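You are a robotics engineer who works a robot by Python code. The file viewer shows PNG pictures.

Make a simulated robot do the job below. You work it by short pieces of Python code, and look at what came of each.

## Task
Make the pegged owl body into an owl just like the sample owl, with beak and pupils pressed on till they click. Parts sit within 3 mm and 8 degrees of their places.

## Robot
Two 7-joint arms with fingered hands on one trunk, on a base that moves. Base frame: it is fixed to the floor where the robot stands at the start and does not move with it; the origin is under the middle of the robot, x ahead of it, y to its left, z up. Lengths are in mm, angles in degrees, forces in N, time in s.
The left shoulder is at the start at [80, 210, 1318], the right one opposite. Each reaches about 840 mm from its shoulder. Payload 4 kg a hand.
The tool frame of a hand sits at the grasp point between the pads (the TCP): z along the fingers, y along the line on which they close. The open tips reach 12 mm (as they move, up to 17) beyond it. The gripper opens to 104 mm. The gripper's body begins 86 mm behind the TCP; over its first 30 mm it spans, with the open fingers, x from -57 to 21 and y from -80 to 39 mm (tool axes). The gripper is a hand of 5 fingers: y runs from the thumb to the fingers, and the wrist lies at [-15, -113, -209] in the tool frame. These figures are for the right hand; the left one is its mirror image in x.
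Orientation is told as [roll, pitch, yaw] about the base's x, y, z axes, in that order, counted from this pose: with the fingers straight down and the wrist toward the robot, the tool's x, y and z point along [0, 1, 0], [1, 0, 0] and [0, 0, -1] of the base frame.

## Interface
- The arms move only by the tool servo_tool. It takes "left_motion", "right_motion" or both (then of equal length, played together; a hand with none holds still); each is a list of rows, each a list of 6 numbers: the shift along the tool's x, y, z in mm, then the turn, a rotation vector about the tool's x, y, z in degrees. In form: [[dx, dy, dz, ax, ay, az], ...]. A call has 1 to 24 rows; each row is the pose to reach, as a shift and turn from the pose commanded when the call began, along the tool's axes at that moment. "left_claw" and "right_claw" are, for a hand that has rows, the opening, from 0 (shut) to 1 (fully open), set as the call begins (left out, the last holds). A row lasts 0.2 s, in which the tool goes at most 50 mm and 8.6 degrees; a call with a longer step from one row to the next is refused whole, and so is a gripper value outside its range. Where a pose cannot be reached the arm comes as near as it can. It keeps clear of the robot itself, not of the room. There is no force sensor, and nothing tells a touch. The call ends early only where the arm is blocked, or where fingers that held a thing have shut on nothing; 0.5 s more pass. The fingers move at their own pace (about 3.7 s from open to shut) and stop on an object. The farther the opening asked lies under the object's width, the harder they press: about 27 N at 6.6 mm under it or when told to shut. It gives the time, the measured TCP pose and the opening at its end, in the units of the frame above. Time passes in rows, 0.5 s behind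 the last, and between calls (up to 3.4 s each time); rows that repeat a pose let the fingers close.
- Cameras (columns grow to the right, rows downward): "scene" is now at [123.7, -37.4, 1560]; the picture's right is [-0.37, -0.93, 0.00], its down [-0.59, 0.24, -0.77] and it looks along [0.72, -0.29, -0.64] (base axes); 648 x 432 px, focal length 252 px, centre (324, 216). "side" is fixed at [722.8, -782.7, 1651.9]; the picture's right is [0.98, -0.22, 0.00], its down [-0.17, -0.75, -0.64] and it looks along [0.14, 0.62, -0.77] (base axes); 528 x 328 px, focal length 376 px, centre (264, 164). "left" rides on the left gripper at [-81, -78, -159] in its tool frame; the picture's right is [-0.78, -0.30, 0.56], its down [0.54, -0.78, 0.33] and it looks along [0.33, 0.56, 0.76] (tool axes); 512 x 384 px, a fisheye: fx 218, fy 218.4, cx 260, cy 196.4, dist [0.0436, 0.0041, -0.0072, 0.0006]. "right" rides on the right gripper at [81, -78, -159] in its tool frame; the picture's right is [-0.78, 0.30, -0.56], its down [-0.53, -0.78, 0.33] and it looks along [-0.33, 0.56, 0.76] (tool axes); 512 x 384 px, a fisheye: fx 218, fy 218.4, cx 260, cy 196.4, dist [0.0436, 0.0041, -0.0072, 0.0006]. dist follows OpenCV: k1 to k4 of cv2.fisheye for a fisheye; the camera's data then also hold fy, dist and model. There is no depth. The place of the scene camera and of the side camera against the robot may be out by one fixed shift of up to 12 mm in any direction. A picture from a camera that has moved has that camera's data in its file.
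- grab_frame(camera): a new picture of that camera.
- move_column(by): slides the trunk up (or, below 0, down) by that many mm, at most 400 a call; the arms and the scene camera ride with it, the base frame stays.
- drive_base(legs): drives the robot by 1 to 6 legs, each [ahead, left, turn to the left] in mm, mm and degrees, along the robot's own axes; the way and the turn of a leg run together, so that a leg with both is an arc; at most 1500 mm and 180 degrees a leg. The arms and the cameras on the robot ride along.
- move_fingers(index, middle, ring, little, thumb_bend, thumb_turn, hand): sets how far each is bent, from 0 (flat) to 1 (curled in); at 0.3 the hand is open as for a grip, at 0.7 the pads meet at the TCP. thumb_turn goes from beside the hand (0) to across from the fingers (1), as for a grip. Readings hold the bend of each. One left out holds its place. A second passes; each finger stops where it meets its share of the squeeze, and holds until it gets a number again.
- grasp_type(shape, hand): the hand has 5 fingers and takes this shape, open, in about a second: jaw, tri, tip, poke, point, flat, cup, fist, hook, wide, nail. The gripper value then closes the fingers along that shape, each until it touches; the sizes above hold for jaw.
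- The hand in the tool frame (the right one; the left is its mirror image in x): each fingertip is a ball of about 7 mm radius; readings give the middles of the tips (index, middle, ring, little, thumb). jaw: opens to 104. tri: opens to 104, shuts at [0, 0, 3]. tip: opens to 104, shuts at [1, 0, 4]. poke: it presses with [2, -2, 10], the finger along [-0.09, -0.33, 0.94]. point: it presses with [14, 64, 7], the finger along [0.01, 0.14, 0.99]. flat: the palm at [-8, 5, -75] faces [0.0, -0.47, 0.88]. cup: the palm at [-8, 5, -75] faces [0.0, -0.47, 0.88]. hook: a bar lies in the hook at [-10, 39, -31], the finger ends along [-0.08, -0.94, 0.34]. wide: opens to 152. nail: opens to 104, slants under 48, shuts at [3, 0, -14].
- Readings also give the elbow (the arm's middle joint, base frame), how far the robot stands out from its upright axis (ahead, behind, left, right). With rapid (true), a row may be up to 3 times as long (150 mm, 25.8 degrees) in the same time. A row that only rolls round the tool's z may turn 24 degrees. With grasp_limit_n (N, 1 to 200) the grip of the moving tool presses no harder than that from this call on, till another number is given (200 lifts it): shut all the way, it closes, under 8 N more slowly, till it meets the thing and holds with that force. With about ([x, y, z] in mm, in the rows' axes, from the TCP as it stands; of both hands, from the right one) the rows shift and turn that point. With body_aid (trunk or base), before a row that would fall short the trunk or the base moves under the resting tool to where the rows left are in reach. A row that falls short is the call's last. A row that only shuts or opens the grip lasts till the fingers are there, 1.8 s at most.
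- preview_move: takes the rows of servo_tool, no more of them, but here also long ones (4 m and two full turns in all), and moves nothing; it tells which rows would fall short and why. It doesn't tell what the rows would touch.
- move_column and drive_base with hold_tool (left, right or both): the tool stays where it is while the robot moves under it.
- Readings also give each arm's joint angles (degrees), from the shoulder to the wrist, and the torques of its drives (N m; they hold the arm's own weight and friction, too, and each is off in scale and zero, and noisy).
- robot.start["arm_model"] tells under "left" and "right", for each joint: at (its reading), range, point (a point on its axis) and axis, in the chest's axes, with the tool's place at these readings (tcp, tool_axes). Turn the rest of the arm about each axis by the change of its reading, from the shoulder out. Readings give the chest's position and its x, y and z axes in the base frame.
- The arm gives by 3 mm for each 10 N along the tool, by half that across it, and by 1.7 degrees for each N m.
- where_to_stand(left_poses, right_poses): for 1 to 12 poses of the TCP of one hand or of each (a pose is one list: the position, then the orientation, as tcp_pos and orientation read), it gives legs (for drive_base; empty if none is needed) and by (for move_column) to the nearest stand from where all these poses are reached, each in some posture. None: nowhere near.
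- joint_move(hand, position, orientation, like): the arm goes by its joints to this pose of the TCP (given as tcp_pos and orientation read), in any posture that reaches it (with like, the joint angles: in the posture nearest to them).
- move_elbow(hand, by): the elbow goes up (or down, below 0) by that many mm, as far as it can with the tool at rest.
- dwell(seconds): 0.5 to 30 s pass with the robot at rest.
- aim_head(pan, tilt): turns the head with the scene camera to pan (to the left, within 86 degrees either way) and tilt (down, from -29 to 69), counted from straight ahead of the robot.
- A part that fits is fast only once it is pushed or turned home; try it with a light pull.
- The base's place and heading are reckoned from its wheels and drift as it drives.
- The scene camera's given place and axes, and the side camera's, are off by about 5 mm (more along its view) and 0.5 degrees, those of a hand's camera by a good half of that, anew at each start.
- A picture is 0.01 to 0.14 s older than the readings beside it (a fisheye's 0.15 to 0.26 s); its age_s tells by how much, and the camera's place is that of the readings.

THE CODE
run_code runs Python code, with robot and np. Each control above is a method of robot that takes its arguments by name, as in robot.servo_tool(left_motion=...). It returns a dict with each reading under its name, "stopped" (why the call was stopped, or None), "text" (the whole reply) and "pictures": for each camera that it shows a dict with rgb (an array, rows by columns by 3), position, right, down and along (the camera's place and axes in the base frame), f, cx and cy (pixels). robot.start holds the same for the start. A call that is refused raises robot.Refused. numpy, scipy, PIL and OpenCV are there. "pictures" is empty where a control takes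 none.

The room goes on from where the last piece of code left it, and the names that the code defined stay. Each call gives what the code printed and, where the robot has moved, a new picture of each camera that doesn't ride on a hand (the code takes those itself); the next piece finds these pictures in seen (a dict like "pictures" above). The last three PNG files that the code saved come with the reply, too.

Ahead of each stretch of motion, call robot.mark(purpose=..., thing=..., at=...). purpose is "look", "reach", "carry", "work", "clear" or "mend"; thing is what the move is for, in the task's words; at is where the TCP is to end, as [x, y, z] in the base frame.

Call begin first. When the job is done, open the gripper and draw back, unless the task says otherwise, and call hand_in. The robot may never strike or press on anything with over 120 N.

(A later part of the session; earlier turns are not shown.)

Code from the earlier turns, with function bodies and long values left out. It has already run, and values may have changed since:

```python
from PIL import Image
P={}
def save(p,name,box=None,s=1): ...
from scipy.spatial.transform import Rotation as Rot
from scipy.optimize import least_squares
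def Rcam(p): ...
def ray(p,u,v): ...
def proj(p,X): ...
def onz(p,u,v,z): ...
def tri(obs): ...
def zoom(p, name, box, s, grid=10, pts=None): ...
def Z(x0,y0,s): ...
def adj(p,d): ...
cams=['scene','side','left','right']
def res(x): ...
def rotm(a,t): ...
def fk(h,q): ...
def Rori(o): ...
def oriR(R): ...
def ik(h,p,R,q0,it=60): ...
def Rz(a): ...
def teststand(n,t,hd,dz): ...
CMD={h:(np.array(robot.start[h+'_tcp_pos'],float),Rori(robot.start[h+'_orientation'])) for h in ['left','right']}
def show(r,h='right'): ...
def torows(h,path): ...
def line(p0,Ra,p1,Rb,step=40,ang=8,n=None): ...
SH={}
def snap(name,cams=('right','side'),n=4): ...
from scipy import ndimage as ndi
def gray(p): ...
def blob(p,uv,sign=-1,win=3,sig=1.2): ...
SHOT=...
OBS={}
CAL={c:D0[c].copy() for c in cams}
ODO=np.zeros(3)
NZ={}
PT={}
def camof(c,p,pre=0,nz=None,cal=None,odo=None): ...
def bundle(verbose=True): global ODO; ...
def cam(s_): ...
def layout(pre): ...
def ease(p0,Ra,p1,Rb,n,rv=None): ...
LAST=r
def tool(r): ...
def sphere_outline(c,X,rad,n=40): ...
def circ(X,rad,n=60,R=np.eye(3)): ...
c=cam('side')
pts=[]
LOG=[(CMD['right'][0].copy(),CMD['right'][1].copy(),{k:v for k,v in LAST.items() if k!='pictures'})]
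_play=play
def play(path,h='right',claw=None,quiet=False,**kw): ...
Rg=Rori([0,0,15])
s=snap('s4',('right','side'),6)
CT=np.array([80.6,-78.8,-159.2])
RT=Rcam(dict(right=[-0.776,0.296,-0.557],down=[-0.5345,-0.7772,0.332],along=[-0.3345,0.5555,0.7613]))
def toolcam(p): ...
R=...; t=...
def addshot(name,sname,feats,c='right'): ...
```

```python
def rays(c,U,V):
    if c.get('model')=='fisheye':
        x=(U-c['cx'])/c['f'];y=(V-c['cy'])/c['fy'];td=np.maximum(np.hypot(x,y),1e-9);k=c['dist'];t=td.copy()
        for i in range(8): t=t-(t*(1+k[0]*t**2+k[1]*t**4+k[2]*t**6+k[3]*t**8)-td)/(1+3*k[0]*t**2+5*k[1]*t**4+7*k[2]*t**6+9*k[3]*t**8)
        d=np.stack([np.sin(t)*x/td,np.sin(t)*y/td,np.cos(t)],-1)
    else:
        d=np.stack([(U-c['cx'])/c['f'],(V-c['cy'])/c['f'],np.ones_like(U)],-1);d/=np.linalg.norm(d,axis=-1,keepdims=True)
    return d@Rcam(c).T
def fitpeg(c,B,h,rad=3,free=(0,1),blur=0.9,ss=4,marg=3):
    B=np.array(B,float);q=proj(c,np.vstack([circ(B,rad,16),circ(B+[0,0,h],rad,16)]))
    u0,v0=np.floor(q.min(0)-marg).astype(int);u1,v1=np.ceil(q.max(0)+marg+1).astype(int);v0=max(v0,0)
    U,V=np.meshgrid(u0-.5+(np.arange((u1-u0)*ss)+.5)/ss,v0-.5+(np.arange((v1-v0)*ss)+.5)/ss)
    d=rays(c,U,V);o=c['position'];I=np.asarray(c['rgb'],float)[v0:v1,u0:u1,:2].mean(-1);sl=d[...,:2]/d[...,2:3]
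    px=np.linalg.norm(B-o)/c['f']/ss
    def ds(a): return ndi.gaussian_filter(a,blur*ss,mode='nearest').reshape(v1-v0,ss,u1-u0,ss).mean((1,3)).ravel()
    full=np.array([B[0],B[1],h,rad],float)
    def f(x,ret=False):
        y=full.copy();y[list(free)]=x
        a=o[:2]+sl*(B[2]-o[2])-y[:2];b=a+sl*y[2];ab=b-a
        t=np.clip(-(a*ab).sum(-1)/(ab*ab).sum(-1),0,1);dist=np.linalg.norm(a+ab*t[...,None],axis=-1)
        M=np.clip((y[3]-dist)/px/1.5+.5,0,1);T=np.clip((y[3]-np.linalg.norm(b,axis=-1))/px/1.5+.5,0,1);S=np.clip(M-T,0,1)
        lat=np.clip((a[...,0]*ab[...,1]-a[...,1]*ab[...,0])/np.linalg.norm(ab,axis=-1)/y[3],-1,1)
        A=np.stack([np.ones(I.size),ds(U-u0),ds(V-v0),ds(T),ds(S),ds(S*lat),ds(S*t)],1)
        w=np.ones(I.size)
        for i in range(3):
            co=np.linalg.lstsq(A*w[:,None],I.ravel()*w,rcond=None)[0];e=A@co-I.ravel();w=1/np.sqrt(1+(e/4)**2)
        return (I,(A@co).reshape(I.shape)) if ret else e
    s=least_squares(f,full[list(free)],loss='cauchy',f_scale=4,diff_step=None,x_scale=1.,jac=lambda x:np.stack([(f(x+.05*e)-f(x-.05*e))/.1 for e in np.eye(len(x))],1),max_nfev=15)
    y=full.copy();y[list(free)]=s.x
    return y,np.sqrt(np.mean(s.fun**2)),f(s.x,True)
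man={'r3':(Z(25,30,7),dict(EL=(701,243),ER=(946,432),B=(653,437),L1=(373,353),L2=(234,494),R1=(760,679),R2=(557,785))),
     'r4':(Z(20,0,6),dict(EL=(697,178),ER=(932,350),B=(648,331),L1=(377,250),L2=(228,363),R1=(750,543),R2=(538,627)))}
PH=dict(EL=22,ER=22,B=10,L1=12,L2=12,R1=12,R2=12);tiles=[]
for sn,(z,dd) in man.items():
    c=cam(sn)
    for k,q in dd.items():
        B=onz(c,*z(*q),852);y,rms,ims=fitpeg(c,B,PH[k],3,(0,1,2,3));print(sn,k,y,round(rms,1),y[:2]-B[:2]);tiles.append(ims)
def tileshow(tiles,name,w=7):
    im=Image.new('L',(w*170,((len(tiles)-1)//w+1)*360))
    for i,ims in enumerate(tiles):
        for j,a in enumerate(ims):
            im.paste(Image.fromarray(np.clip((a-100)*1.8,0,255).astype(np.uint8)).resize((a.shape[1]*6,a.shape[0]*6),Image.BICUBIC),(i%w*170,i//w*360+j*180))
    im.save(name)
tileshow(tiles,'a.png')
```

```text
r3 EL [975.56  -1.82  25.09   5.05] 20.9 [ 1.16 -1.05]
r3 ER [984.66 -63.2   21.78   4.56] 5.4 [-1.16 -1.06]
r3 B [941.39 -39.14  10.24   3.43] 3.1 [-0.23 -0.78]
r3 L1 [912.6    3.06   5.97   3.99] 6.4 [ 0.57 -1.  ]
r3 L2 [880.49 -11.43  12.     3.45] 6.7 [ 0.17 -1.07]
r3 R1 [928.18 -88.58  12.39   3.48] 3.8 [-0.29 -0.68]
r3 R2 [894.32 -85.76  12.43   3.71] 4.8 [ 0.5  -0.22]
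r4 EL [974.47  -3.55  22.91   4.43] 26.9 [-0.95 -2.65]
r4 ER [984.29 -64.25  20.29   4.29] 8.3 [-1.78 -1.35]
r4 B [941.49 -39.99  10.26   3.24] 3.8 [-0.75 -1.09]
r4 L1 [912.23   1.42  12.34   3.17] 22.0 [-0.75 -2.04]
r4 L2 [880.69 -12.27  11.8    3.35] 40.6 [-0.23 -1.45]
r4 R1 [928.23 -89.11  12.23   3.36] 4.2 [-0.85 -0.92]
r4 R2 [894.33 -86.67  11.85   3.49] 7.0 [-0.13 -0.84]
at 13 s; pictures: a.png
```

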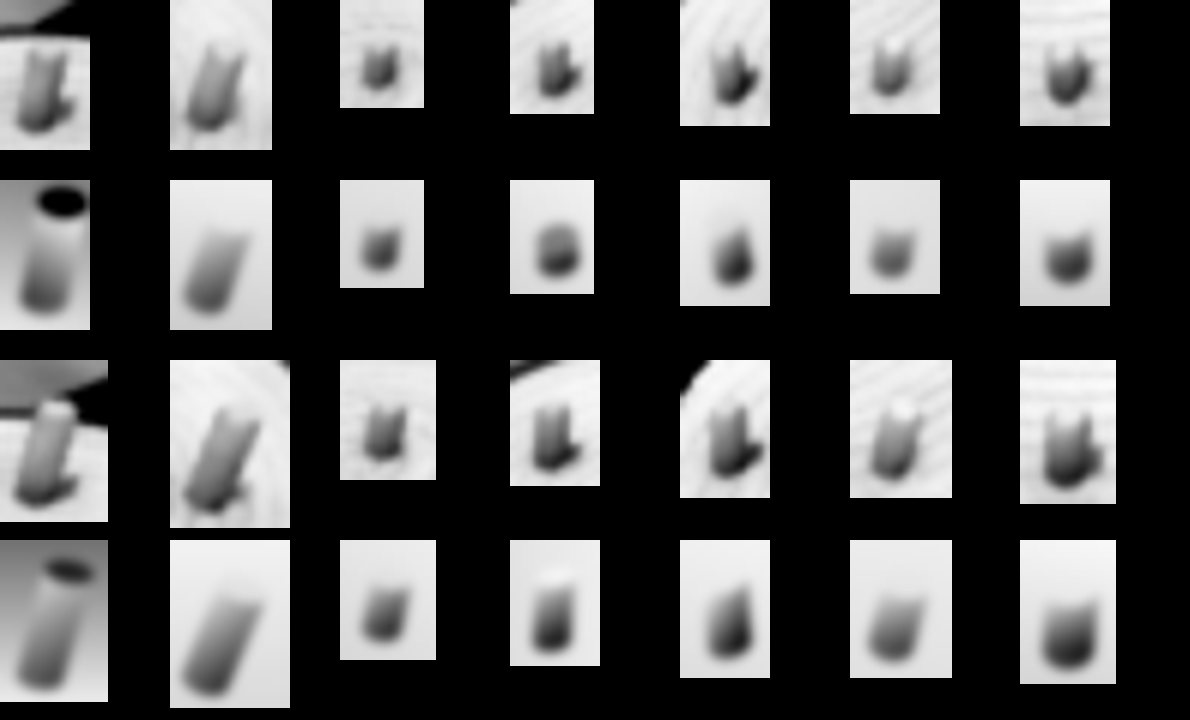

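```python
def edges(c,X,Xin,img=None,rng=2.5,minc=8):
    # subpixel edges near projected outline X; Xin = outline shrunk a little; bright inside
    g=gray(c) if img is None else img; g=ndi.spline_filter(ndi.gaussian_filter(g,.4))
    q=proj(c,X);qi=proj(c,Xin);tg=np.roll(q,-1,0)-np.roll(q,1,0);n=np.c_[tg[:,1],-tg[:,0]];n/=np.linalg.norm(n,axis=1)[:,None];n*=np.sign(((q-qi)*n).sum(1))[:,None]
    ts=np.arange(-rng,rng+.01,.05);out=[];idx=[]
    for i in range(len(q)):
        if not(4<q[i,0]<g.shape[1]-4 and 3<q[i,1]<g.shape[0]-4): continue
        if c.get('model')=='fisheye' and np.hypot(q[i,0]-260,q[i,1]-196)>249: continue
        pp=q[i]+ts[:,None]*n[i];val=ndi.map_coordinates(g,[pp[:,1],pp[:,0]],order=3,prefilter=False);dv=-np.gradient(val,.05);k=dv.argmax()
        if 2<k<len(ts)-3 and dv[k]>minc: out.append(np.r_[pp[k],n[i],dv[k]]);idx.append(i)
    return np.array(out).reshape(-1,5),np.array(idx)
def ell(b,n=120,sh=0):
    t=np.linspace(0,2*np.pi,n,endpoint=False);return np.c_[(b[4]-sh)*np.cos(t),(b[5]-sh)*np.sin(t),0*t]@Rz(b[3]).T+b[:3]
def onzs(c,uv,z):
    d=rays(c,uv[:,0],uv[:,1]);o=c['position'];return o+d*((z-o[2])/d[:,2])[:,None]
def ellres(c,E,b):
    def sd(uv):
        L=(onzs(c,uv,b[2])-b[:3])@Rz(b[3]);return np.hypot(L[:,0]/b[4],L[:,1]/b[5])-1
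    a=sd(E[:,:2]);return a/(sd(E[:,:2]+E[:,2:4]*.5)-a)*.5
BODY=np.array([937,-40,852,10,84,66.]);EDG={}
SHOT['side0']=('side',SH['s2']['side'],1)
for sn in ['r3','r4','side','sc2','l0','r0']:
    c=cam(sn);b=BODY.copy();fr=[0,1,3,4,5]
    for rng in ([6,3,2] if sn in['r3','r4'] else [2.5,1.5]):
        E,_=edges(c,ell(b),ell(b,sh=1),rng=rng,minc=15)
        def f(x): bb=b.copy();bb[fr]=x;return ellres(c,E,bb)
        s=least_squares(f,b[fr],loss='cauchy',f_scale=.3);b[fr]=s.x
    EDG[sn]=E[np.abs(s.fun)<.5];print(sn,b,len(E),np.median(np.abs(s.fun)))
    if sn=='r3': print(s.fun.round(1));zoom(c,'a.png',(25,30,215,190),6,pts=E[:,:2])
```

```text
r3 [942.19 -34.26 852.     0.46  88.89  67.86] 68 0.1881007263788384
[-0.2 -0.2 -0.2 -0.2 -0.2 -0.1 -0.  -0.   0.   0.1  0.1  0.3  0.2  0.2  0.2  0.2  0.3  0.4  0.5  0.5  0.2  0.1 -0.   0.2 -0.   0.1  0.  -0.1 -0.1 -0.2 -0.2
 -0.3 -0.2 -0.3 -0.2 -0.2 -0.2 -0.2 -0.2 -0.1  0.   0.1  0.2  0.4  0.5  0.8  1.2  1.4  1.7  0.2  2.  -0.9  0.  -1.3 -0.4  1.4  1.   0.6  0.2 -0.  -0.1 -0.
  0.1  0.1 -0.  -0.2 -0.2 -0.2]
r4 [942.77 -40.17 852.     9.88  88.09  71.79] 67 0.1716901794048766
side [941.63 -39.32 852.     3.21  89.63  72.04] 78 0.28240317543395266
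sc2 [938.06 -40.79 852.     5.34  92.67  70.74] 87 0.13718646303574383
l0 [940.8  -39.54 852.     2.25  89.86  70.73] 78 0.15882954093029833
r0 [934.45 -42.63 852.    10.35  96.72  72.82] 120 0.10236178804179595
at 13 s; pictures: a.png
```

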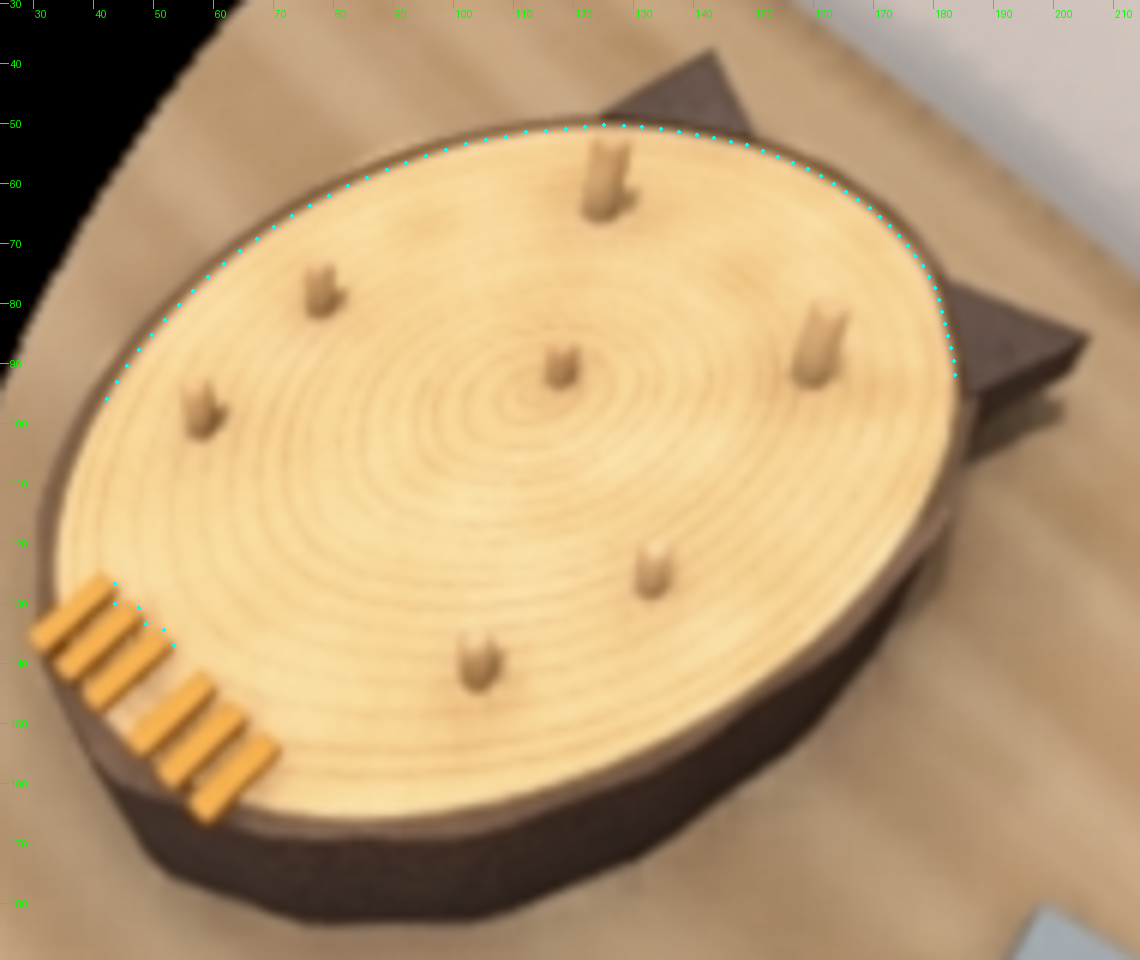

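```python
BODY=np.array([934.5,-42,852,10,96,72.5])
def bodyedges(sn,rngs=(3,1.5),fr=[0,1,3,4,5],keep=None,pic=None):
    c=cam(sn);b=BODY.copy()
    for rng in rngs:
        E,ix=edges(c,ell(b),ell(b,sh=1),rng=rng,minc=12);m=np.abs(ix-60)>9
        if keep is not None: m&=keep(E)
        E=E[m]
        def f(x): bb=b.copy();bb[fr]=x;return ellres(c,E,bb)
        s=least_squares(f,b[fr],loss='cauchy',f_scale=.3);b[fr]=s.x
    EDG[sn]=E[np.abs(s.fun)<.5];print(sn,b,len(E),np.median(np.abs(s.fun)).round(3))
    return s.fun
for sn in ['r3','r4','side','sc2','l0','r0']:
    e=bodyedges(sn)
    if sn=='r3': print(e.round(1))
FT={('r3',0):(263.2,194.9),('r3',1):(277.3,202.7)}; FTX={k:(lambda t,R:t+R@SH['s3']['r']['right_fingertips'][k[1]])(*toolcam(SH['s3']['right'])) for k in FT}
EB=np.zeros(4)
def bundle(verbose=True):
    global ODO,BODY,EB
    cnt={}
    for (s_,k) in OBS: cnt[k]=cnt.get(k,0)+1
    ks=[k for k in cnt if cnt[k]>1]; ki={k:i for i,k in enumerate(ks)}
    for k in ks:
        if k not in PT: PT[k]=tri([(camof(*SHOT[s_]),*OBS[(s_,kk)][0]) for (s_,kk) in OBS if kk==k])[0]
    per={s_:[(ki[k],*OBS[(s2,k)][0],OBS[(s2,k)][1]) for (s2,k) in OBS if s2==s_ and k in ki] for s_ in SHOT}
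    per={s_:np.array(v).reshape(-1,4) for s_,v in per.items() if v or s_ in EDG}; shots=list(per)
    n1=37;n0=n1+6*len(shots);pb=[ki[k] for k in ks if k[0]=='G'];lv=[ki[k] for k in ['wA1','wA2','wB1','wB2']]
    def shotres(x,j):
        s_=shots[j];c,p,pre=SHOT[s_];i=cams.index(c);nz=x[n1+6*j:n1+6+6*j];X=x[n0:].reshape(-1,3)
        r=[nz/np.array([.35,.35,.35,.06,.06,.06])]
        q=camof(c,p,pre,nz,x[6*i:6*i+6],x[24:27]);a=per[s_]
        e=proj(q,X[a[:,0].astype(int)])-a[:,1:3]; r.append((e/a[:,3:4]).ravel())
        if s_ in EDG: r.append((ellres(q,EDG[s_],x[27:33])-x[33+i])/.4)
        for k in FT:
            if k[0]==s_: r.append((proj(camof(c,p,0,None,x[18:24]),FTX[k])-FT[k])/.7)
        return np.concatenate(r),[(ks[int(k)],ee) for k,ee,sg in zip(a[:,0],e,a[:,3]) if np.abs(ee).max()>2.5*sg]
    def prior(x):
        X=x[n0:].reshape(-1,3)
        r=[x[24:27]/[15,15,1.5],x[33:37]/.3,(X[pb,2]-x[29])/.1,(X[lv,2]-X[lv,2].mean())/.1]
        for i,c in enumerate(cams): r.append(x[6*i:6*i+6]/(np.array([8,8,8,.5,.5,.5]) if i<2 else np.array([2.5,2.5,3,.3,.3,.3])))
        return np.concatenate(r)
    def res(x): return np.concatenate([prior(x)]+[shotres(x,j)[0] for j in range(len(shots))])
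    def jac(x):
        out=[]
        def nj(f,idx):
            f0=f(x);J=np.zeros((len(f0),len(x)))
            for i in idx: y=x.copy();y[i]+=1e-4;J[:,i]=(f(y)-f0)/1e-4
            return J
        out.append(nj(prior,range(len(x))))
        for j,s_ in enumerate(shots):
            i=cams.index(SHOT[s_][0]);idx=list(range(24,37))+list(range(6*i,6*i+6))+list(range(n1+6*j,n1+6*j+6))+[n0+3*int(k)+m for k in per[s_][:,0] for m in range(3)]
            out.append(nj(lambda y:shotres(y,j)[0],idx))
        return np.vstack(out)
    x0=np.r_[np.concatenate([CAL[c] for c in cams]),ODO,BODY,EB,np.concatenate([NZ.get(s_,np.zeros(6)) for s_ in shots]),np.concatenate([PT[k] for k in ks])]
    s=least_squares(res,x0,jac,loss='soft_l1',f_scale=2,x_scale='jac',max_nfev=15,ftol=1e-5);x=s.x
    for i,c in enumerate(cams): CAL[c]=x[6*i:6*i+6].copy()
    ODO=x[24:27].copy();BODY=x[27:33].copy();EB=x[33:37].copy()
    for j,s_ in enumerate(shots): NZ[s_]=x[n1+6*j:n1+6+6*j].copy()
    for k in ks: PT[k]=x[n0+3*ki[k]:n0+3*ki[k]+3].copy()
    sd=np.sqrt(np.diag(np.linalg.inv(s.jac.T@s.jac)))
    print('cost',round(s.cost,1),'dof',len(s.fun)-len(x),'odo',ODO,'right',CAL['right'],'+-',sd[18:24]);print('body',BODY,'+-',sd[27:33],'EB',EB)
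    print({s_:shotres(x,j)[1] for j,s_ in enumerate(shots) if shotres(x,j)[1]})
    for k in ks:
        if verbose is True or (verbose and k[0] in verbose): print(k,PT[k],'+-',sd[n0+3*ki[k]:n0+3*ki[k]+3])
bundle('ewm')
```

```text
r3 [935.42 -40.83 852.    10.13  95.79  73.41] 101 0.049
[-0.  -0.1  0.   0.  -0.  -0.  -0.  -0.   0.1 -0.  -0.   0.  -0.   0.1  0.2  0.3  0.1  0.1 -0.1 -0.1 -0.  -0.  -0.1 -0.1 -0.  -0.1 -0.1 -0.  -0.  -0.  -0.
  0.   0.1  0.   0.  -0.  -0.1 -0.1 -0.  -0.1  0.   0.1  0.  -0.   0.  -0.1  0.   0.1 -0.  -0.1 -0.  -0.   0.  -0.1  0.1  0.1 -0.   0.2 -0.1 -0.   0.   0.1
 -0.  -0.   0.1 -0.   0.  -0.  -0.  -0.   0.  -0.  -0.  -0.1  0.1  0.  -0.   0.1  0.  -0.   0.   0.1  0.2 -0.1 -0.3  0.2  0.1 -0.2 -0.3 -0.4 -0.4 -0.5 -0.2
  0.1  0.1  0.1  0.   0.1 -0.   0.   0. ]
r4 [935.88 -41.66 852.    10.07  95.53  73.08] 81 0.05
side [935.27 -41.8  852.    10.68  95.63  72.91] 100 0.059
sc2 [935.73 -43.54 852.    10.17  94.75  72.99] 92 0.072
l0 [934.64 -42.34 852.     7.92  96.25  72.68] 100 0.096
r0 [933.92 -42.75 852.    10.51  97.61  72.66] 101 0.097
cost 146.3 dof 774 odo [-2.84 -9.3  -0.86] right [-2.61 -0.15 -0.51  0.11 -0.16  0.22] +- [0.55 0.58 1.58 0.09 0.09 0.11]
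body [935.24 -42.6  852.16   9.84  95.02  72.5 ] +- [1.5  0.72 1.53 0.25 0.33 0.24] EB [0.   0.07 0.13 0.23]
{'sc0': [('wB2', array([-0.81,  1.29]))], 'l0': [('SL2', array([-0.75, -0.07]))], 'r0': [('wB2', array([-1.39, -0.16]))]}
eyeA [ 922.08 -251.36  837.68] +- [1.18 0.62 1.52]
eyeB [ 938.5  -332.76  838.05] +- [1.16 0.72 1.53]
wA1 [ 793.97 -342.02  838.79] +- [0.95 0.6  1.5 ]
wA2 [ 825.21 -328.76  838.81] +- [0.98 0.58 1.5 ]
wB1 [ 944.99 -427.88  838.81] +- [1.08 0.82 1.5 ]
wB2 [ 912.64 -437.87  838.8 ] +- [1.03 0.79 1.5 ]
m1 [ 729.3  -243.79  826.04] +- [1.28 0.86 1.89]
m2 [ 956.94 -175.61  827.39] +- [1.6  0.73 1.92]
m3 [1049.72 -480.    827.12] +- [1.63 1.25 1.99]
m4 [ 820.92 -548.47  826.04] +- [1.25 1.08 2.09]
at 13 s; pictures: none, as the robot has not moved
```

```python
r=play([([921.5,-250.6,838],Rg)],claw=0,grasp_limit_n=10)
s=snap('s5',('right',),6);zoom(s['right'],'a.png',(205,150,330,310),6)
print(toolcam(s['right'])[0])
```

```text
t 15.8 stopped None | tcp [921.8, -250.2, 840.0] [-0.2, -0.1, 15.2] w 49.7 | cmd [ 921.5 -250.6  838. ] [ 0.  0. 15.]
  tips [[8.4, 30.8, 4.0], [-9.3, 30.5, 3.9], [-25.0, -7.4, -60.0], [-35.9, -6.3, -66.4], [0.5, -35.9, 3.1]] bend [0.52, 0.52, 0.98, 1.0, 0.49, 1.0]
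  q [35.6, 24.5, 31.0, 91.6, 5.9, -80.3, -30.5] tau [-0.09, 8.31, -1.31, 4.5, 0.04, 0.43, 0.01] elbow [555.2, -213.5, 917.9] chest [243.6, -183.8, 1198.0]
[ 920.71 -251.68  840.16]
at 16 s; pictures: scene, side, a.png
```

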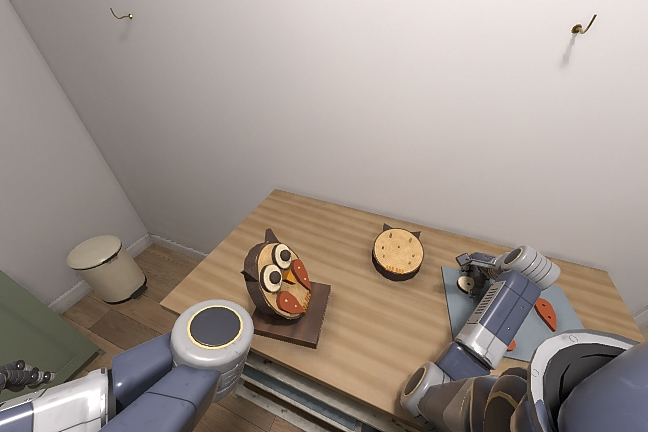

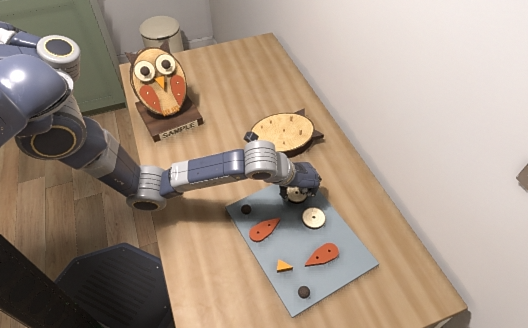

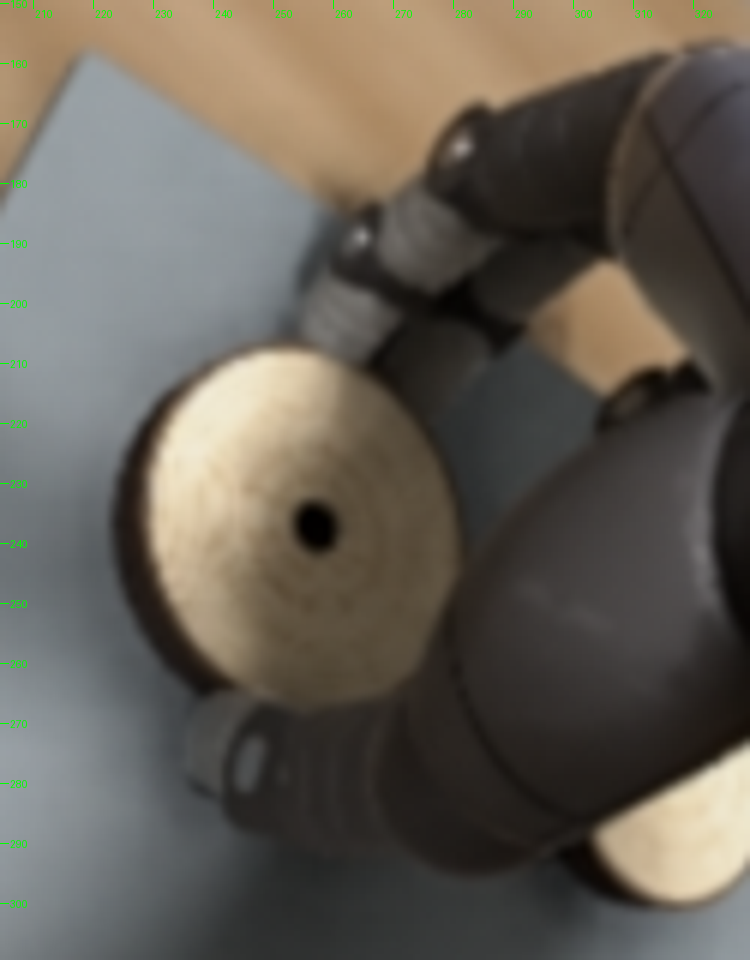

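```python
from scipy.interpolate import PchipInterpolator
def curve(wps,yaws,vmax=42,amax=7.5,first=6,last=12,pitchroll=(0,0)):
    # wps incl. start; yaws per waypoint (deg, unwrapped)
    wps=np.array(wps,float);yaws=np.array(yaws,float)
    d=np.maximum(np.linalg.norm(np.diff(wps,axis=0),axis=1),np.abs(np.diff(yaws))*vmax/amax);s=np.r_[0,np.cumsum(d)]
    f=PchipInterpolator(s,np.c_[wps,yaws]);ss=np.linspace(0,s[-1],2000);Y=f(ss)
    dd=np.maximum(np.linalg.norm(np.diff(Y[:,:3],axis=0),axis=1),np.abs(np.diff(Y[:,3]))*vmax/amax);L=np.r_[0,np.cumsum(dd)]
    v=np.minimum(vmax,np.minimum(first*.7+.7*L,last*.7+.7*(L[-1]-L)));T=np.r_[0,np.cumsum(dd/v[1:])];n=int(np.ceil(T[-1]))
    Y=f(np.interp(np.arange(1,n+1)/n*T[-1],T,ss))
    return [(y[:3],Rori([0,0,y[3]])) for y in Y]
def here(): return CMD['right'][0].copy()
robot.mark(purpose='carry',thing='first eye disc',at=[977,-2,866])
path=curve([here(),here()+[0,2,35],[935,-190,910],[970,-55,910]],[15,15,15,15]);print(len(path))
r=play(path)
s=snap('s6',('right','side'),6);save(s['right'],'a.png',None,2);print(toolcam(s['right'])[0])
```

```text
10
t 18.8 stopped None | tcp [970.4, -57.5, 910.7] [-0.2, 0.0, 15.2] w 46.8 | cmd [970. -55. 910.] [ 0.  0. 15.]
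  tips [[9.2, 28.8, 3.8], [-8.8, 27.8, 2.6], [-25.4, -4.4, -64.3], [-36.8, -6.0, -70.3], [0.2, -34.1, 2.9]] bend [0.53, 0.54, 1.0, 1.0, 0.52, 1.0]
  q [19.5, 42.1, 19.3, 78.6, -12.0, -81.2, -4.0] tau [-0.14, 13.79, -1.6, 5.21, 0.03, 0.9, 0.04] elbow [611.2, -143.7, 963.6] chest [243.7, -182.6, 1198.0]
[970.15 -57.32 911.01]
at 19 s; pictures: scene, side, a.png
```

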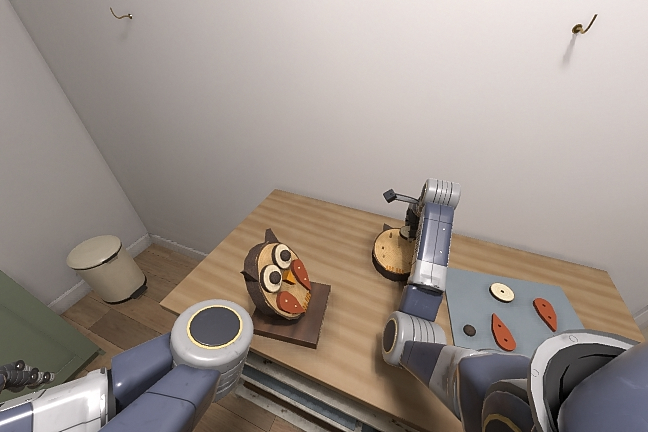

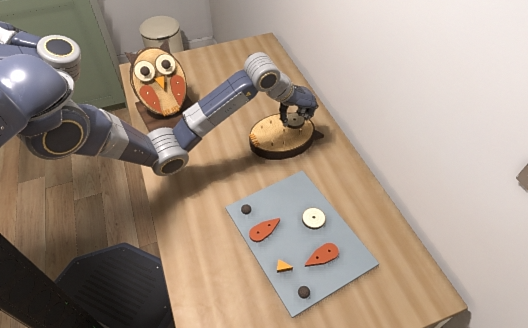

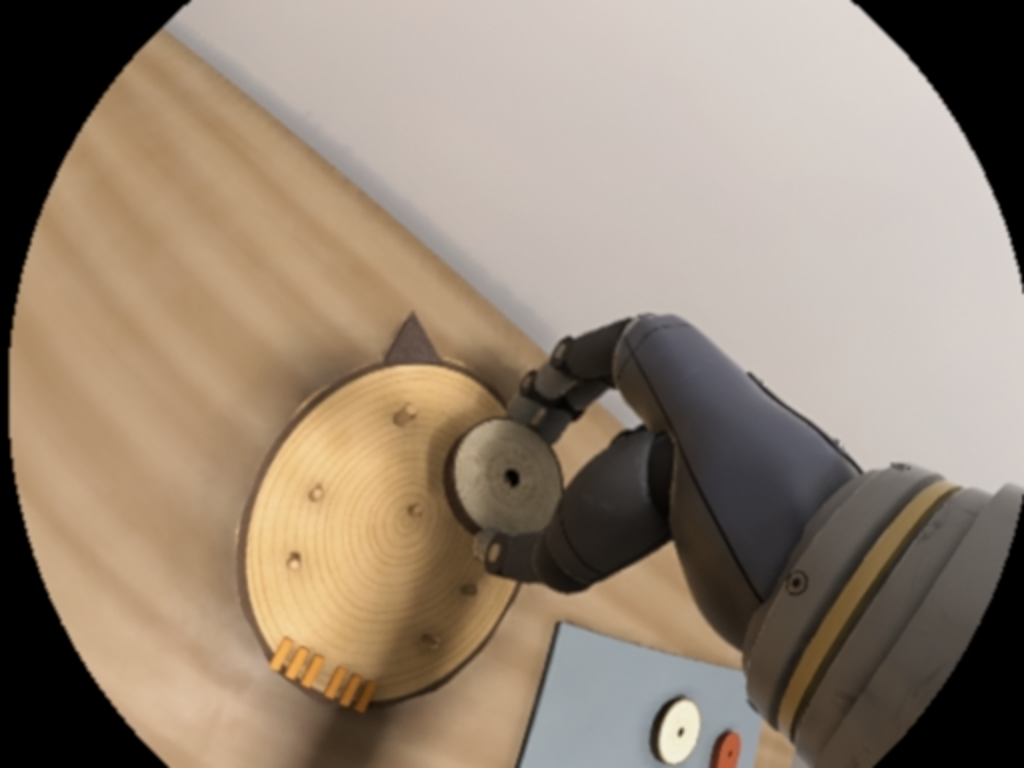

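```python
s=snap('s6',('right','side','scene'),12)
addshot('r6','s6',['eyeB','wB1']); SHOT['r5']=('right',SH['s5']['right'],0)
OBS[('r6','m2')]=(Z(0,0,2)(560,622),.5)
e=bodyedges('r6',keep=lambda E:~((E[:,0]>245)&(E[:,1]>195)&(E[:,1]<298)));print(e.round(1))
e=bodyedges('r5');addshot('r5','s5',['wA2','wB2'])
bundle('ewm')
zoom(s['right'],'a.png',(110,160,300,365),6)
zoom(s['right'],'b.png',(205,170,310,300),8)
zoom(s['side'],'c.png',(265,85,335,150),14)
```

```text
eyeB [339.95 365.6 ] pred [339.14 366.11]
wB1 [364.65 376.45] pred [364.2  377.12]
r6 [936.74 -44.03 852.16  10.1   95.4   73.34] 71 0.062
[-0.1 -0.   0.2  0.1  0.1 -0.  -0.   0.1  0.1 -0.  -0.2 -0.4 -0.4 -0.2  0.1  0.   0.2  0.1 -0.  -0.  -0.  -0.  -0.1  0.  -0.1  0.  -0.  -0.1  0.1 -0.   0.
  0.1  0.   0.   0.   0.1 -0.1  0.   0.1 -0.1  0.  -0.   0.1  0.1  0.2 -0.2  0.   0.  -0.1 -0.1 -0.1  0.1 -0.   0.   0.  -0.  -0.1  0.1  0.1 -0.  -0.1  0.1
  0.1  0.1  0.1 -0.  -0.1 -0.2 -0.1  0.   0.1]
r5 [936.1  -42.43 852.16  10.09  95.43  72.93] 82 0.052
wA2 [265.4 373.2] pred [265.6  373.63]
wB2 [356.85 336.4 ] pred [357.18 336.65]
cost 164.2 dof 935 odo [-2.91 -8.78 -0.95] right [-2.49 -0.01 -0.29  0.1  -0.15  0.4 ] +- [0.53 0.54 1.45 0.07 0.07 0.09]
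body [935.91 -43.21 852.68   9.98  94.84  72.51] +- [1.16 0.6  1.28 0.18 0.22 0.16] EB [0.01 0.13 0.12 0.23]
{'sc0': [('wB2', array([-0.83,  1.29]))], 'l0': [('SL2', array([-0.71, -0.05]))], 'r0': [('wB2', array([-1.44, -0.18]))]}
eyeA [ 922.46 -251.75  837.16] +- [1.   0.56 1.34]
eyeB [ 938.61 -333.31  837.43] +- [0.97 0.62 1.31]
wA1 [ 794.07 -342.24  837.9 ] +- [0.87 0.57 1.31]
wA2 [ 825.28 -329.04  837.94] +- [0.88 0.54 1.31]
wB1 [ 944.96 -428.49  837.88] +- [0.95 0.68 1.31]
wB2 [ 912.51 -438.38  837.88] +- [0.92 0.66 1.31]
m1 [ 729.56 -243.66  825.53] +- [1.21 0.85 1.72]
m2 [ 958.58 -175.68  825.6 ] +- [1.2  0.67 1.52]
m3 [1049.48 -480.97  826.29] +- [1.5  1.07 1.84]
m4 [ 820.54 -548.9   824.72] +- [1.21 0.98 1.93]
at 19 s; pictures: a.png, b.png, c.png
```

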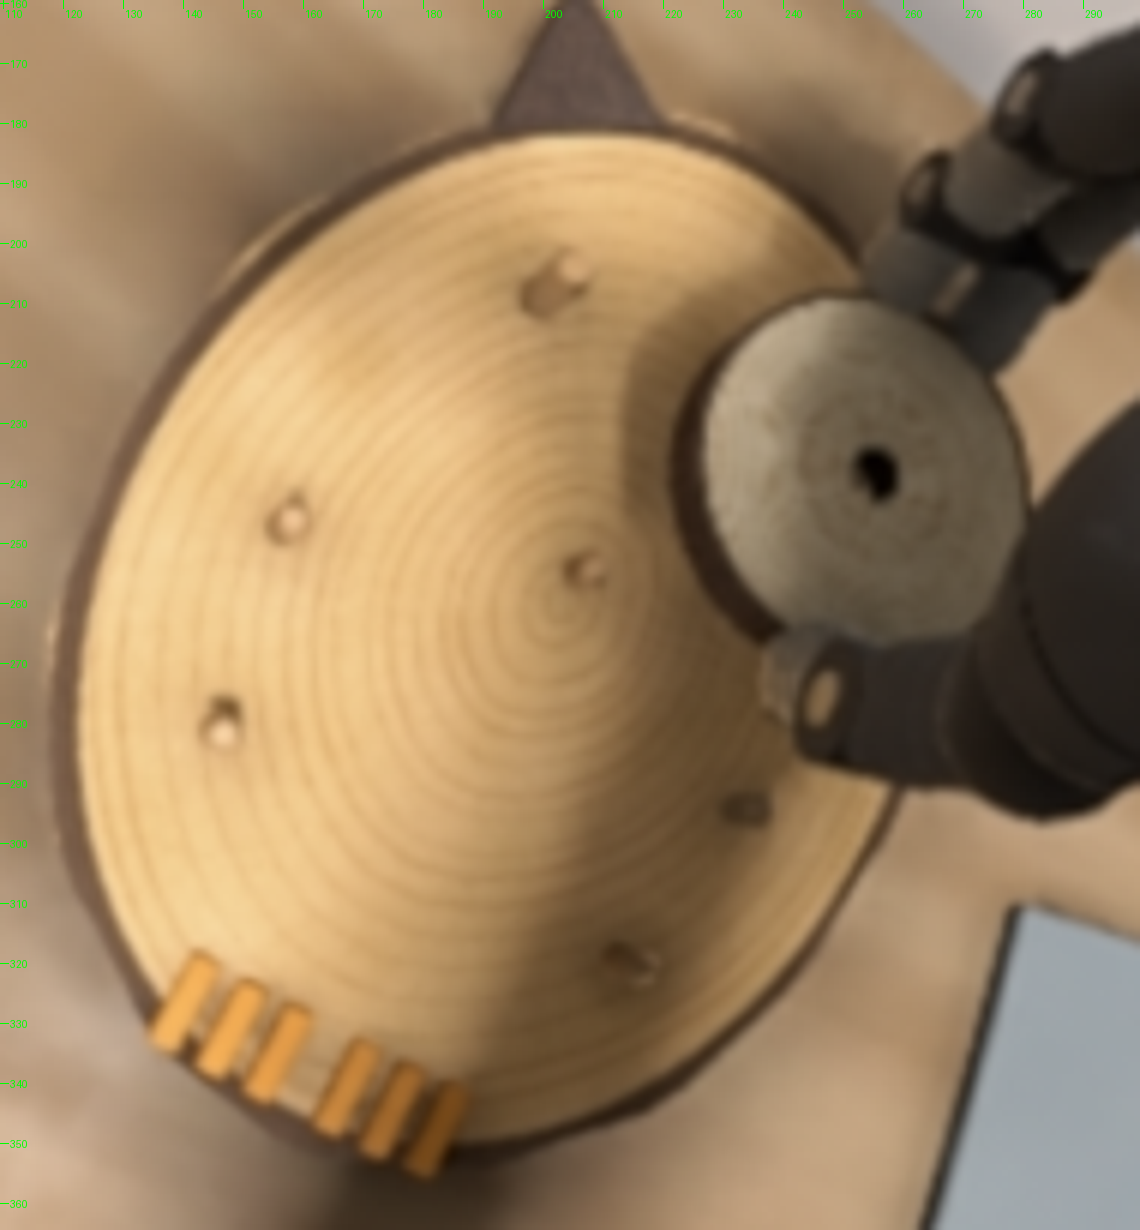

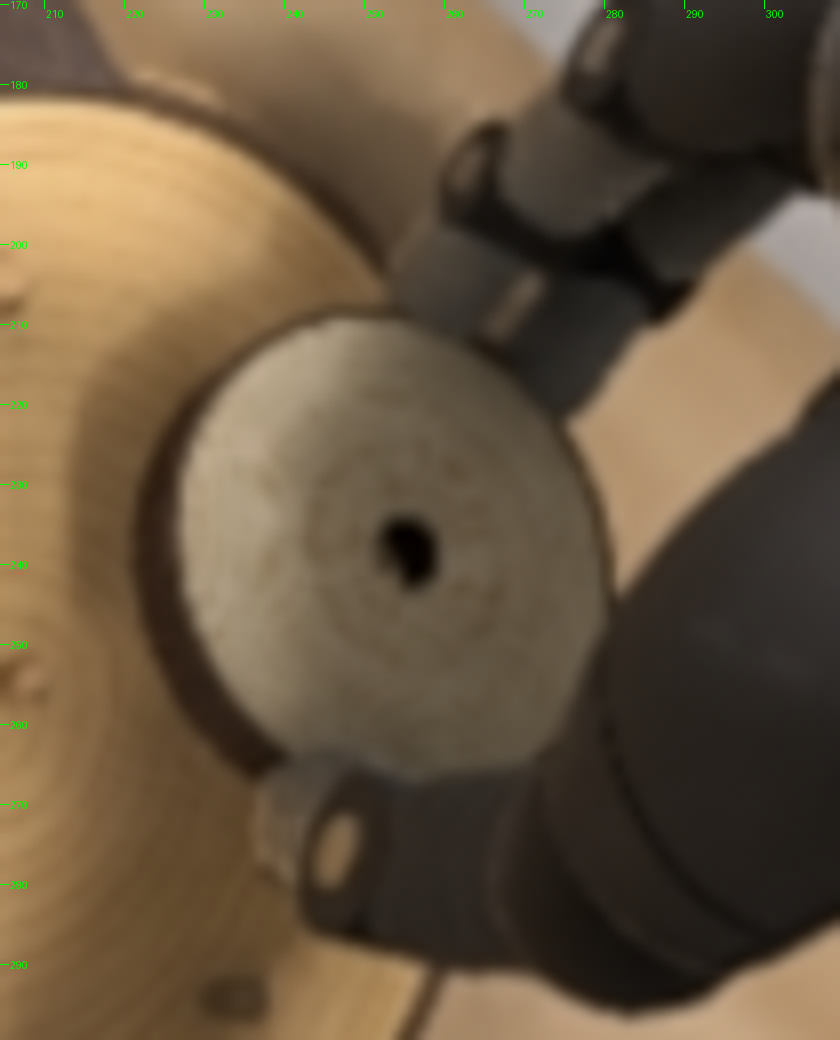

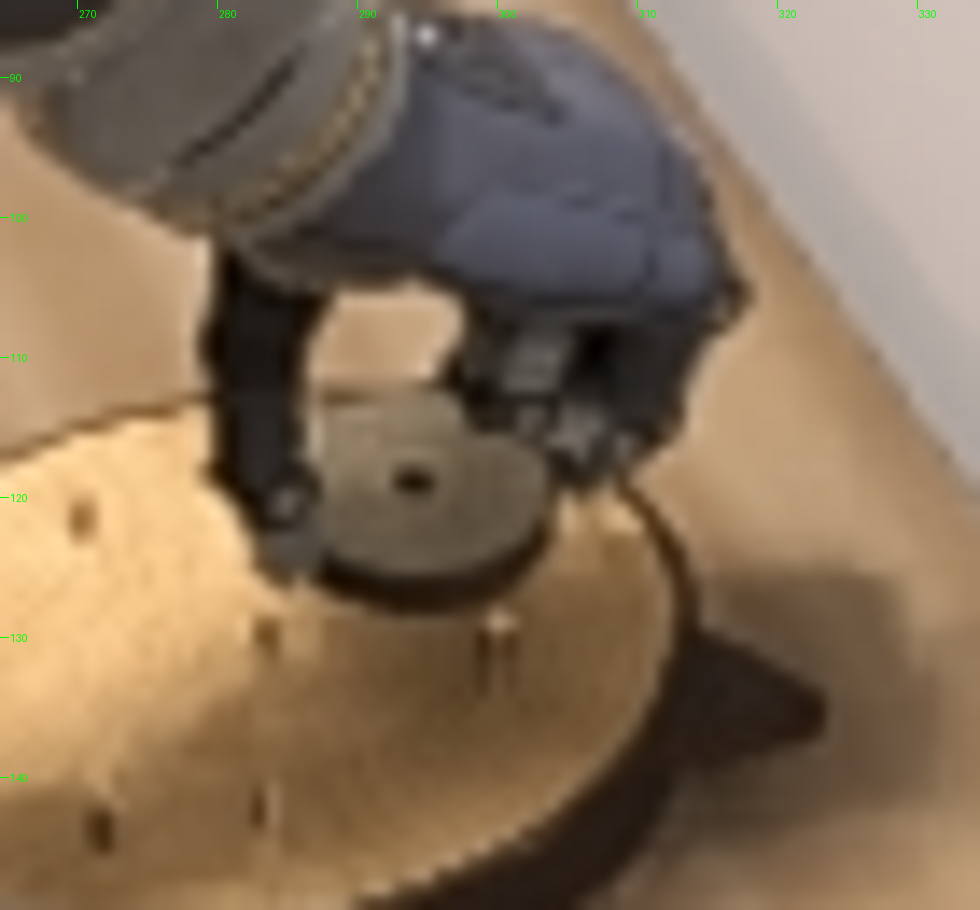

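```python
def onplane(c,uv,X,R):
    d=rays(c,uv[:,0],uv[:,1]);o=c['position'];n=R[:,2];return (o+d*(((X-o)@n)/(d@n))[:,None]-X)@R
def circres(c,E,X,R,rad):
    sd=lambda uv:np.linalg.norm(onplane(c,uv,X,R)[:,:2],axis=1)-rad
    a=sd(E[:,:2]);return a/(sd(E[:,:2]+E[:,2:4]*.5)-a)*.5
def Rt(a,b): return Rot.from_rotvec([a,b,0],degrees=True).as_matrix()
def fitdisc(c,x0,free,keep=None,extra=None,minc=3,draw=None):
    x=np.array(x0,float)
    for rng in (3,1.5):
        E,ix=edges(c,circ(x[:3],x[5],72,Rt(*x[3:5])),circ(x[:3],x[5]-1,72,Rt(*x[3:5])),rng=rng,minc=minc)
        if keep is not None: E=E[keep(E)]
        def f(y):
            z=x.copy();z[free]=y;r=circres(c,E,z[:3],Rt(*z[3:5]),z[5])
            return r if extra is None else np.r_[r,extra(z)]
        s=least_squares(f,x[free],loss='cauchy',f_scale=.25);x[free]=s.x
    if draw:
        q=proj(c,x[:3]).astype(int);zoom(c,draw,(q[0]-50,q[1]-50,q[0]+50,q[1]+50),8,pts=E[np.abs(s.fun[:len(E)])<.4,:2])
    return x,len(E),np.median(np.abs(s.fun)).round(3)
print('r3',fitdisc(cam('r3'),[*PT['eyeA'],0,0,27],[0,1,5]),PT['eyeA'])
nothumb=lambda E:(E[:,1]<262)&~((E[:,0]>265)&(E[:,1]>245))
print('r4',fitdisc(cam('r4'),[*PT['eyeA'],0,0,27],[0,1,5],nothumb),fitdisc(cam('r4'),[*PT['eyeA'],0,0,27],[0,1,3,4,5],nothumb))
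x5=fitdisc(cam('r5'),[*(PT['eyeA']-[2,0,0]),0,0,27],[0,1,3,4,5],nothumb);print('r5',x5)
def tl(sn):
    c=camof('right',SHOT[sn][1],0,NZ.get(sn),np.zeros(6));return toolcam(c)
t5,R5=tl('r5');t6,R6=tl('r6');inh=R5.T@(x5[0][:3]-t5);print('in hand',inh)
x6=fitdisc(cam('r6'),[*(t6+R6@inh),0,0,x5[0][5]],[0,1,2,3,4],nothumb,draw='a.png');print('r6',x6,R6.T@(x6[0][:3]-t6))
cs=camof('side',SH['s6']['side'],1,NZ['side']);uv=blob(cs,(294,119),-1,1,1.0);print(uv,proj(cs,x6[0][:3]))
X,e=tri([(cs,*uv),(cam('r6'),*proj(cam('r6'),x6[0][:3]))]);print(X,e,R6.T@(X-t6))
def toB(X): return (np.array(X)-BODY[:3])@Rz(BODY[3])
def frB(L): return np.array(L,float)@Rz(BODY[3]).T+BODY[:3]
z=Z(110,160,6)
for k,q,h in [('EL',(541,297),0),('EL',(571,272),21),('B',(590,572),10),('L1',(293,520),12),('L2',(224,732),12),('R1',(755,809),12),('R1',(738,807),0),('R2',(643,968),12)]:
    print(k,toB(onz(cam('r6'),*z(*q),BODY[2]+h)))
for sn,(z,dd) in man.items():
    for k,q in dd.items(): print(sn,k,toB(onz(cam(sn),*z(*q),BODY[2])))
print('ER top side',toB(onz(cs,*blob(cs,(300,129),1,1,1.),BODY[2]+21)))
```

```text
r3 (array([ 922.19, -251.82,  837.16,    0.  ,    0.  ,   27.58]), 72, np.float64(0.105)) [ 922.46 -251.75  837.16]
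r4 (array([ 922.4 , -251.81,  837.16,    0.  ,    0.  ,   27.59]), 52, np.float64(0.118)) (array([ 922.39, -251.54,  837.16,    0.09,   -1.69,   27.21]), 52, np.float64(0.091))
r5 (array([ 918.78, -251.51,  837.16,   -0.29,   -0.32,   27.36]), 49, np.float64(0.06))
in hand [ 0.73 -1.63  3.12]
r6 (array([966.04, -56.05, 906.74,  -1.96,   0.11,  27.36]), 49, np.float64(0.112)) [ 1.76 -3.31  3.98]
(np.float64(294.05), np.float64(118.95)) [293.85 119.18]
[966.29 -55.92 907.11] [array([-0.1,  0.1]), array([ 0.3, -0.4])] [ 1.82 -3.04  3.6 ]
EL [44.79 31.28  0.  ]
EL [41.91 31.81 21.  ]
B [ 4.43  1.12 10.  ]
L1 [-16.04  46.36  12.  ]
L2 [-48.48  38.43  12.  ]
R1 [-16.46 -43.1   12.  ]
R1 [-15.31 -45.74   0.  ]
R2 [-48.82 -36.76  12.  ]
r3 EL [45.24 32.46  0.  ]
r3 ER [ 45.64 -29.51   0.  ]
r3 B [6.57 1.44 0.  ]
r3 L1 [-14.91  48.03   0.  ]
r3 L2 [-48.43  39.47   0.  ]
r3 R1 [-14.97 -44.66   0.  ]
r3 R2 [-48.42 -36.31   0.  ]
r4 EL [46.06 33.21  0.  ]
r4 ER [ 45.72 -29.47   0.  ]
r4 B [6.84 1.69 0.  ]
r4 L1 [-14.5   48.29   0.  ]
r4 L2 [-48.45  39.85   0.  ]
r4 R1 [-14.67 -44.38   0.  ]
r4 R2 [-48.24 -36.05   0.  ]
ER top side [ 43.37 -30.83  21.  ]
at 19 s; pictures: a.png
```

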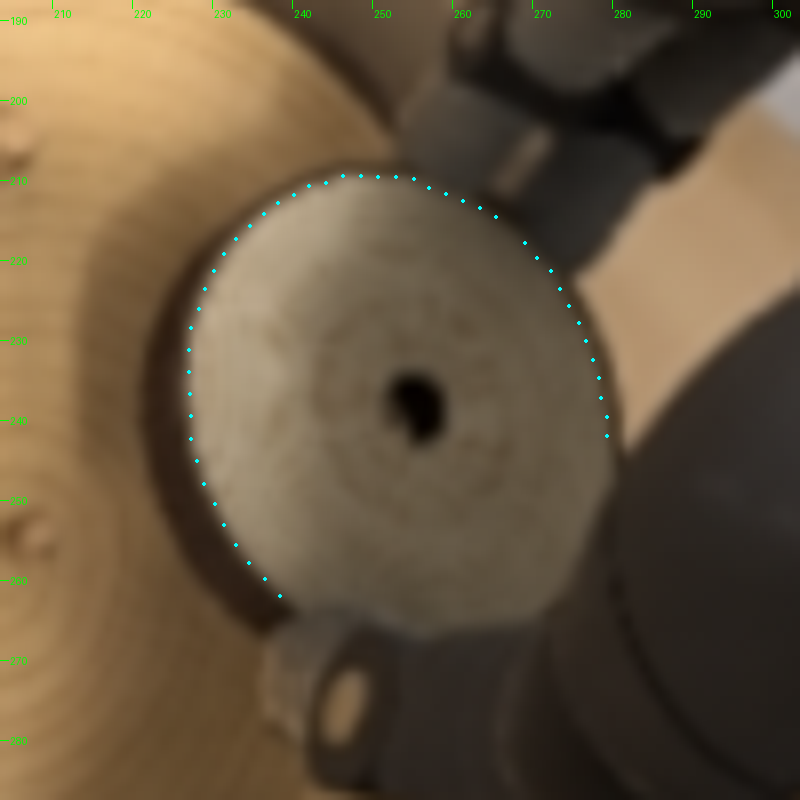

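```python
LAY=dict(EL=(43.8,31.2,4,19),ER=(43.8,-31.2,4,19),B=(5.2,0,3,9),L1=(-16,46.2,3,11),L2=(-49,37.8,3,11),R1=(-16,-46.2,3,11),R2=(-49,-37.8,3,11))
def pegtiles(lst,name,half=13,sc=11,w=4):
    ims=[]
    for c,k in lst:
        u,v,rad,h=LAY[k];q=proj(c,frB([u,v,h/2])).round().astype(int)
        pts=proj(c,np.vstack([circ(frB([u,v,0]),rad,12),circ(frB([u,v,h]),rad,12)]))
        box=(q[0]-half,q[1]-half,q[0]+half,q[1]+half);a=np.asarray(c['rgb'],float);sub=a[max(box[1],0):box[3],box[0]:box[2]].mean(-1)
        lo,hi=np.percentile(sub,2),sub.max();g=np.clip((a.mean(-1)-lo)/(hi-lo),0,1)*255
        ims.append(zoom(np.dstack([g,g*.85,g*.7]),'/tmp/t.jpg',box,sc,grid=0,pts=pts))
    W_=ims[0].width;im=Image.new('RGB',(W_*w,W_*((len(ims)-1)//w+1)))
    for i,a in enumerate(ims): im.paste(a,(i%w*W_,i//w*W_))
    im.save(name)
pegtiles([(cam(sn),k) for sn in ['r3','r4'] for k in ['EL','ER','B','R1']]+[(cam('r6'),k) for k in ['EL','L1','B','R1','L2','R2']]+[(cs,'ER'),(cam('side'),'EL')],'a.png')
```

```text
at 19 s; pictures: a.png
```

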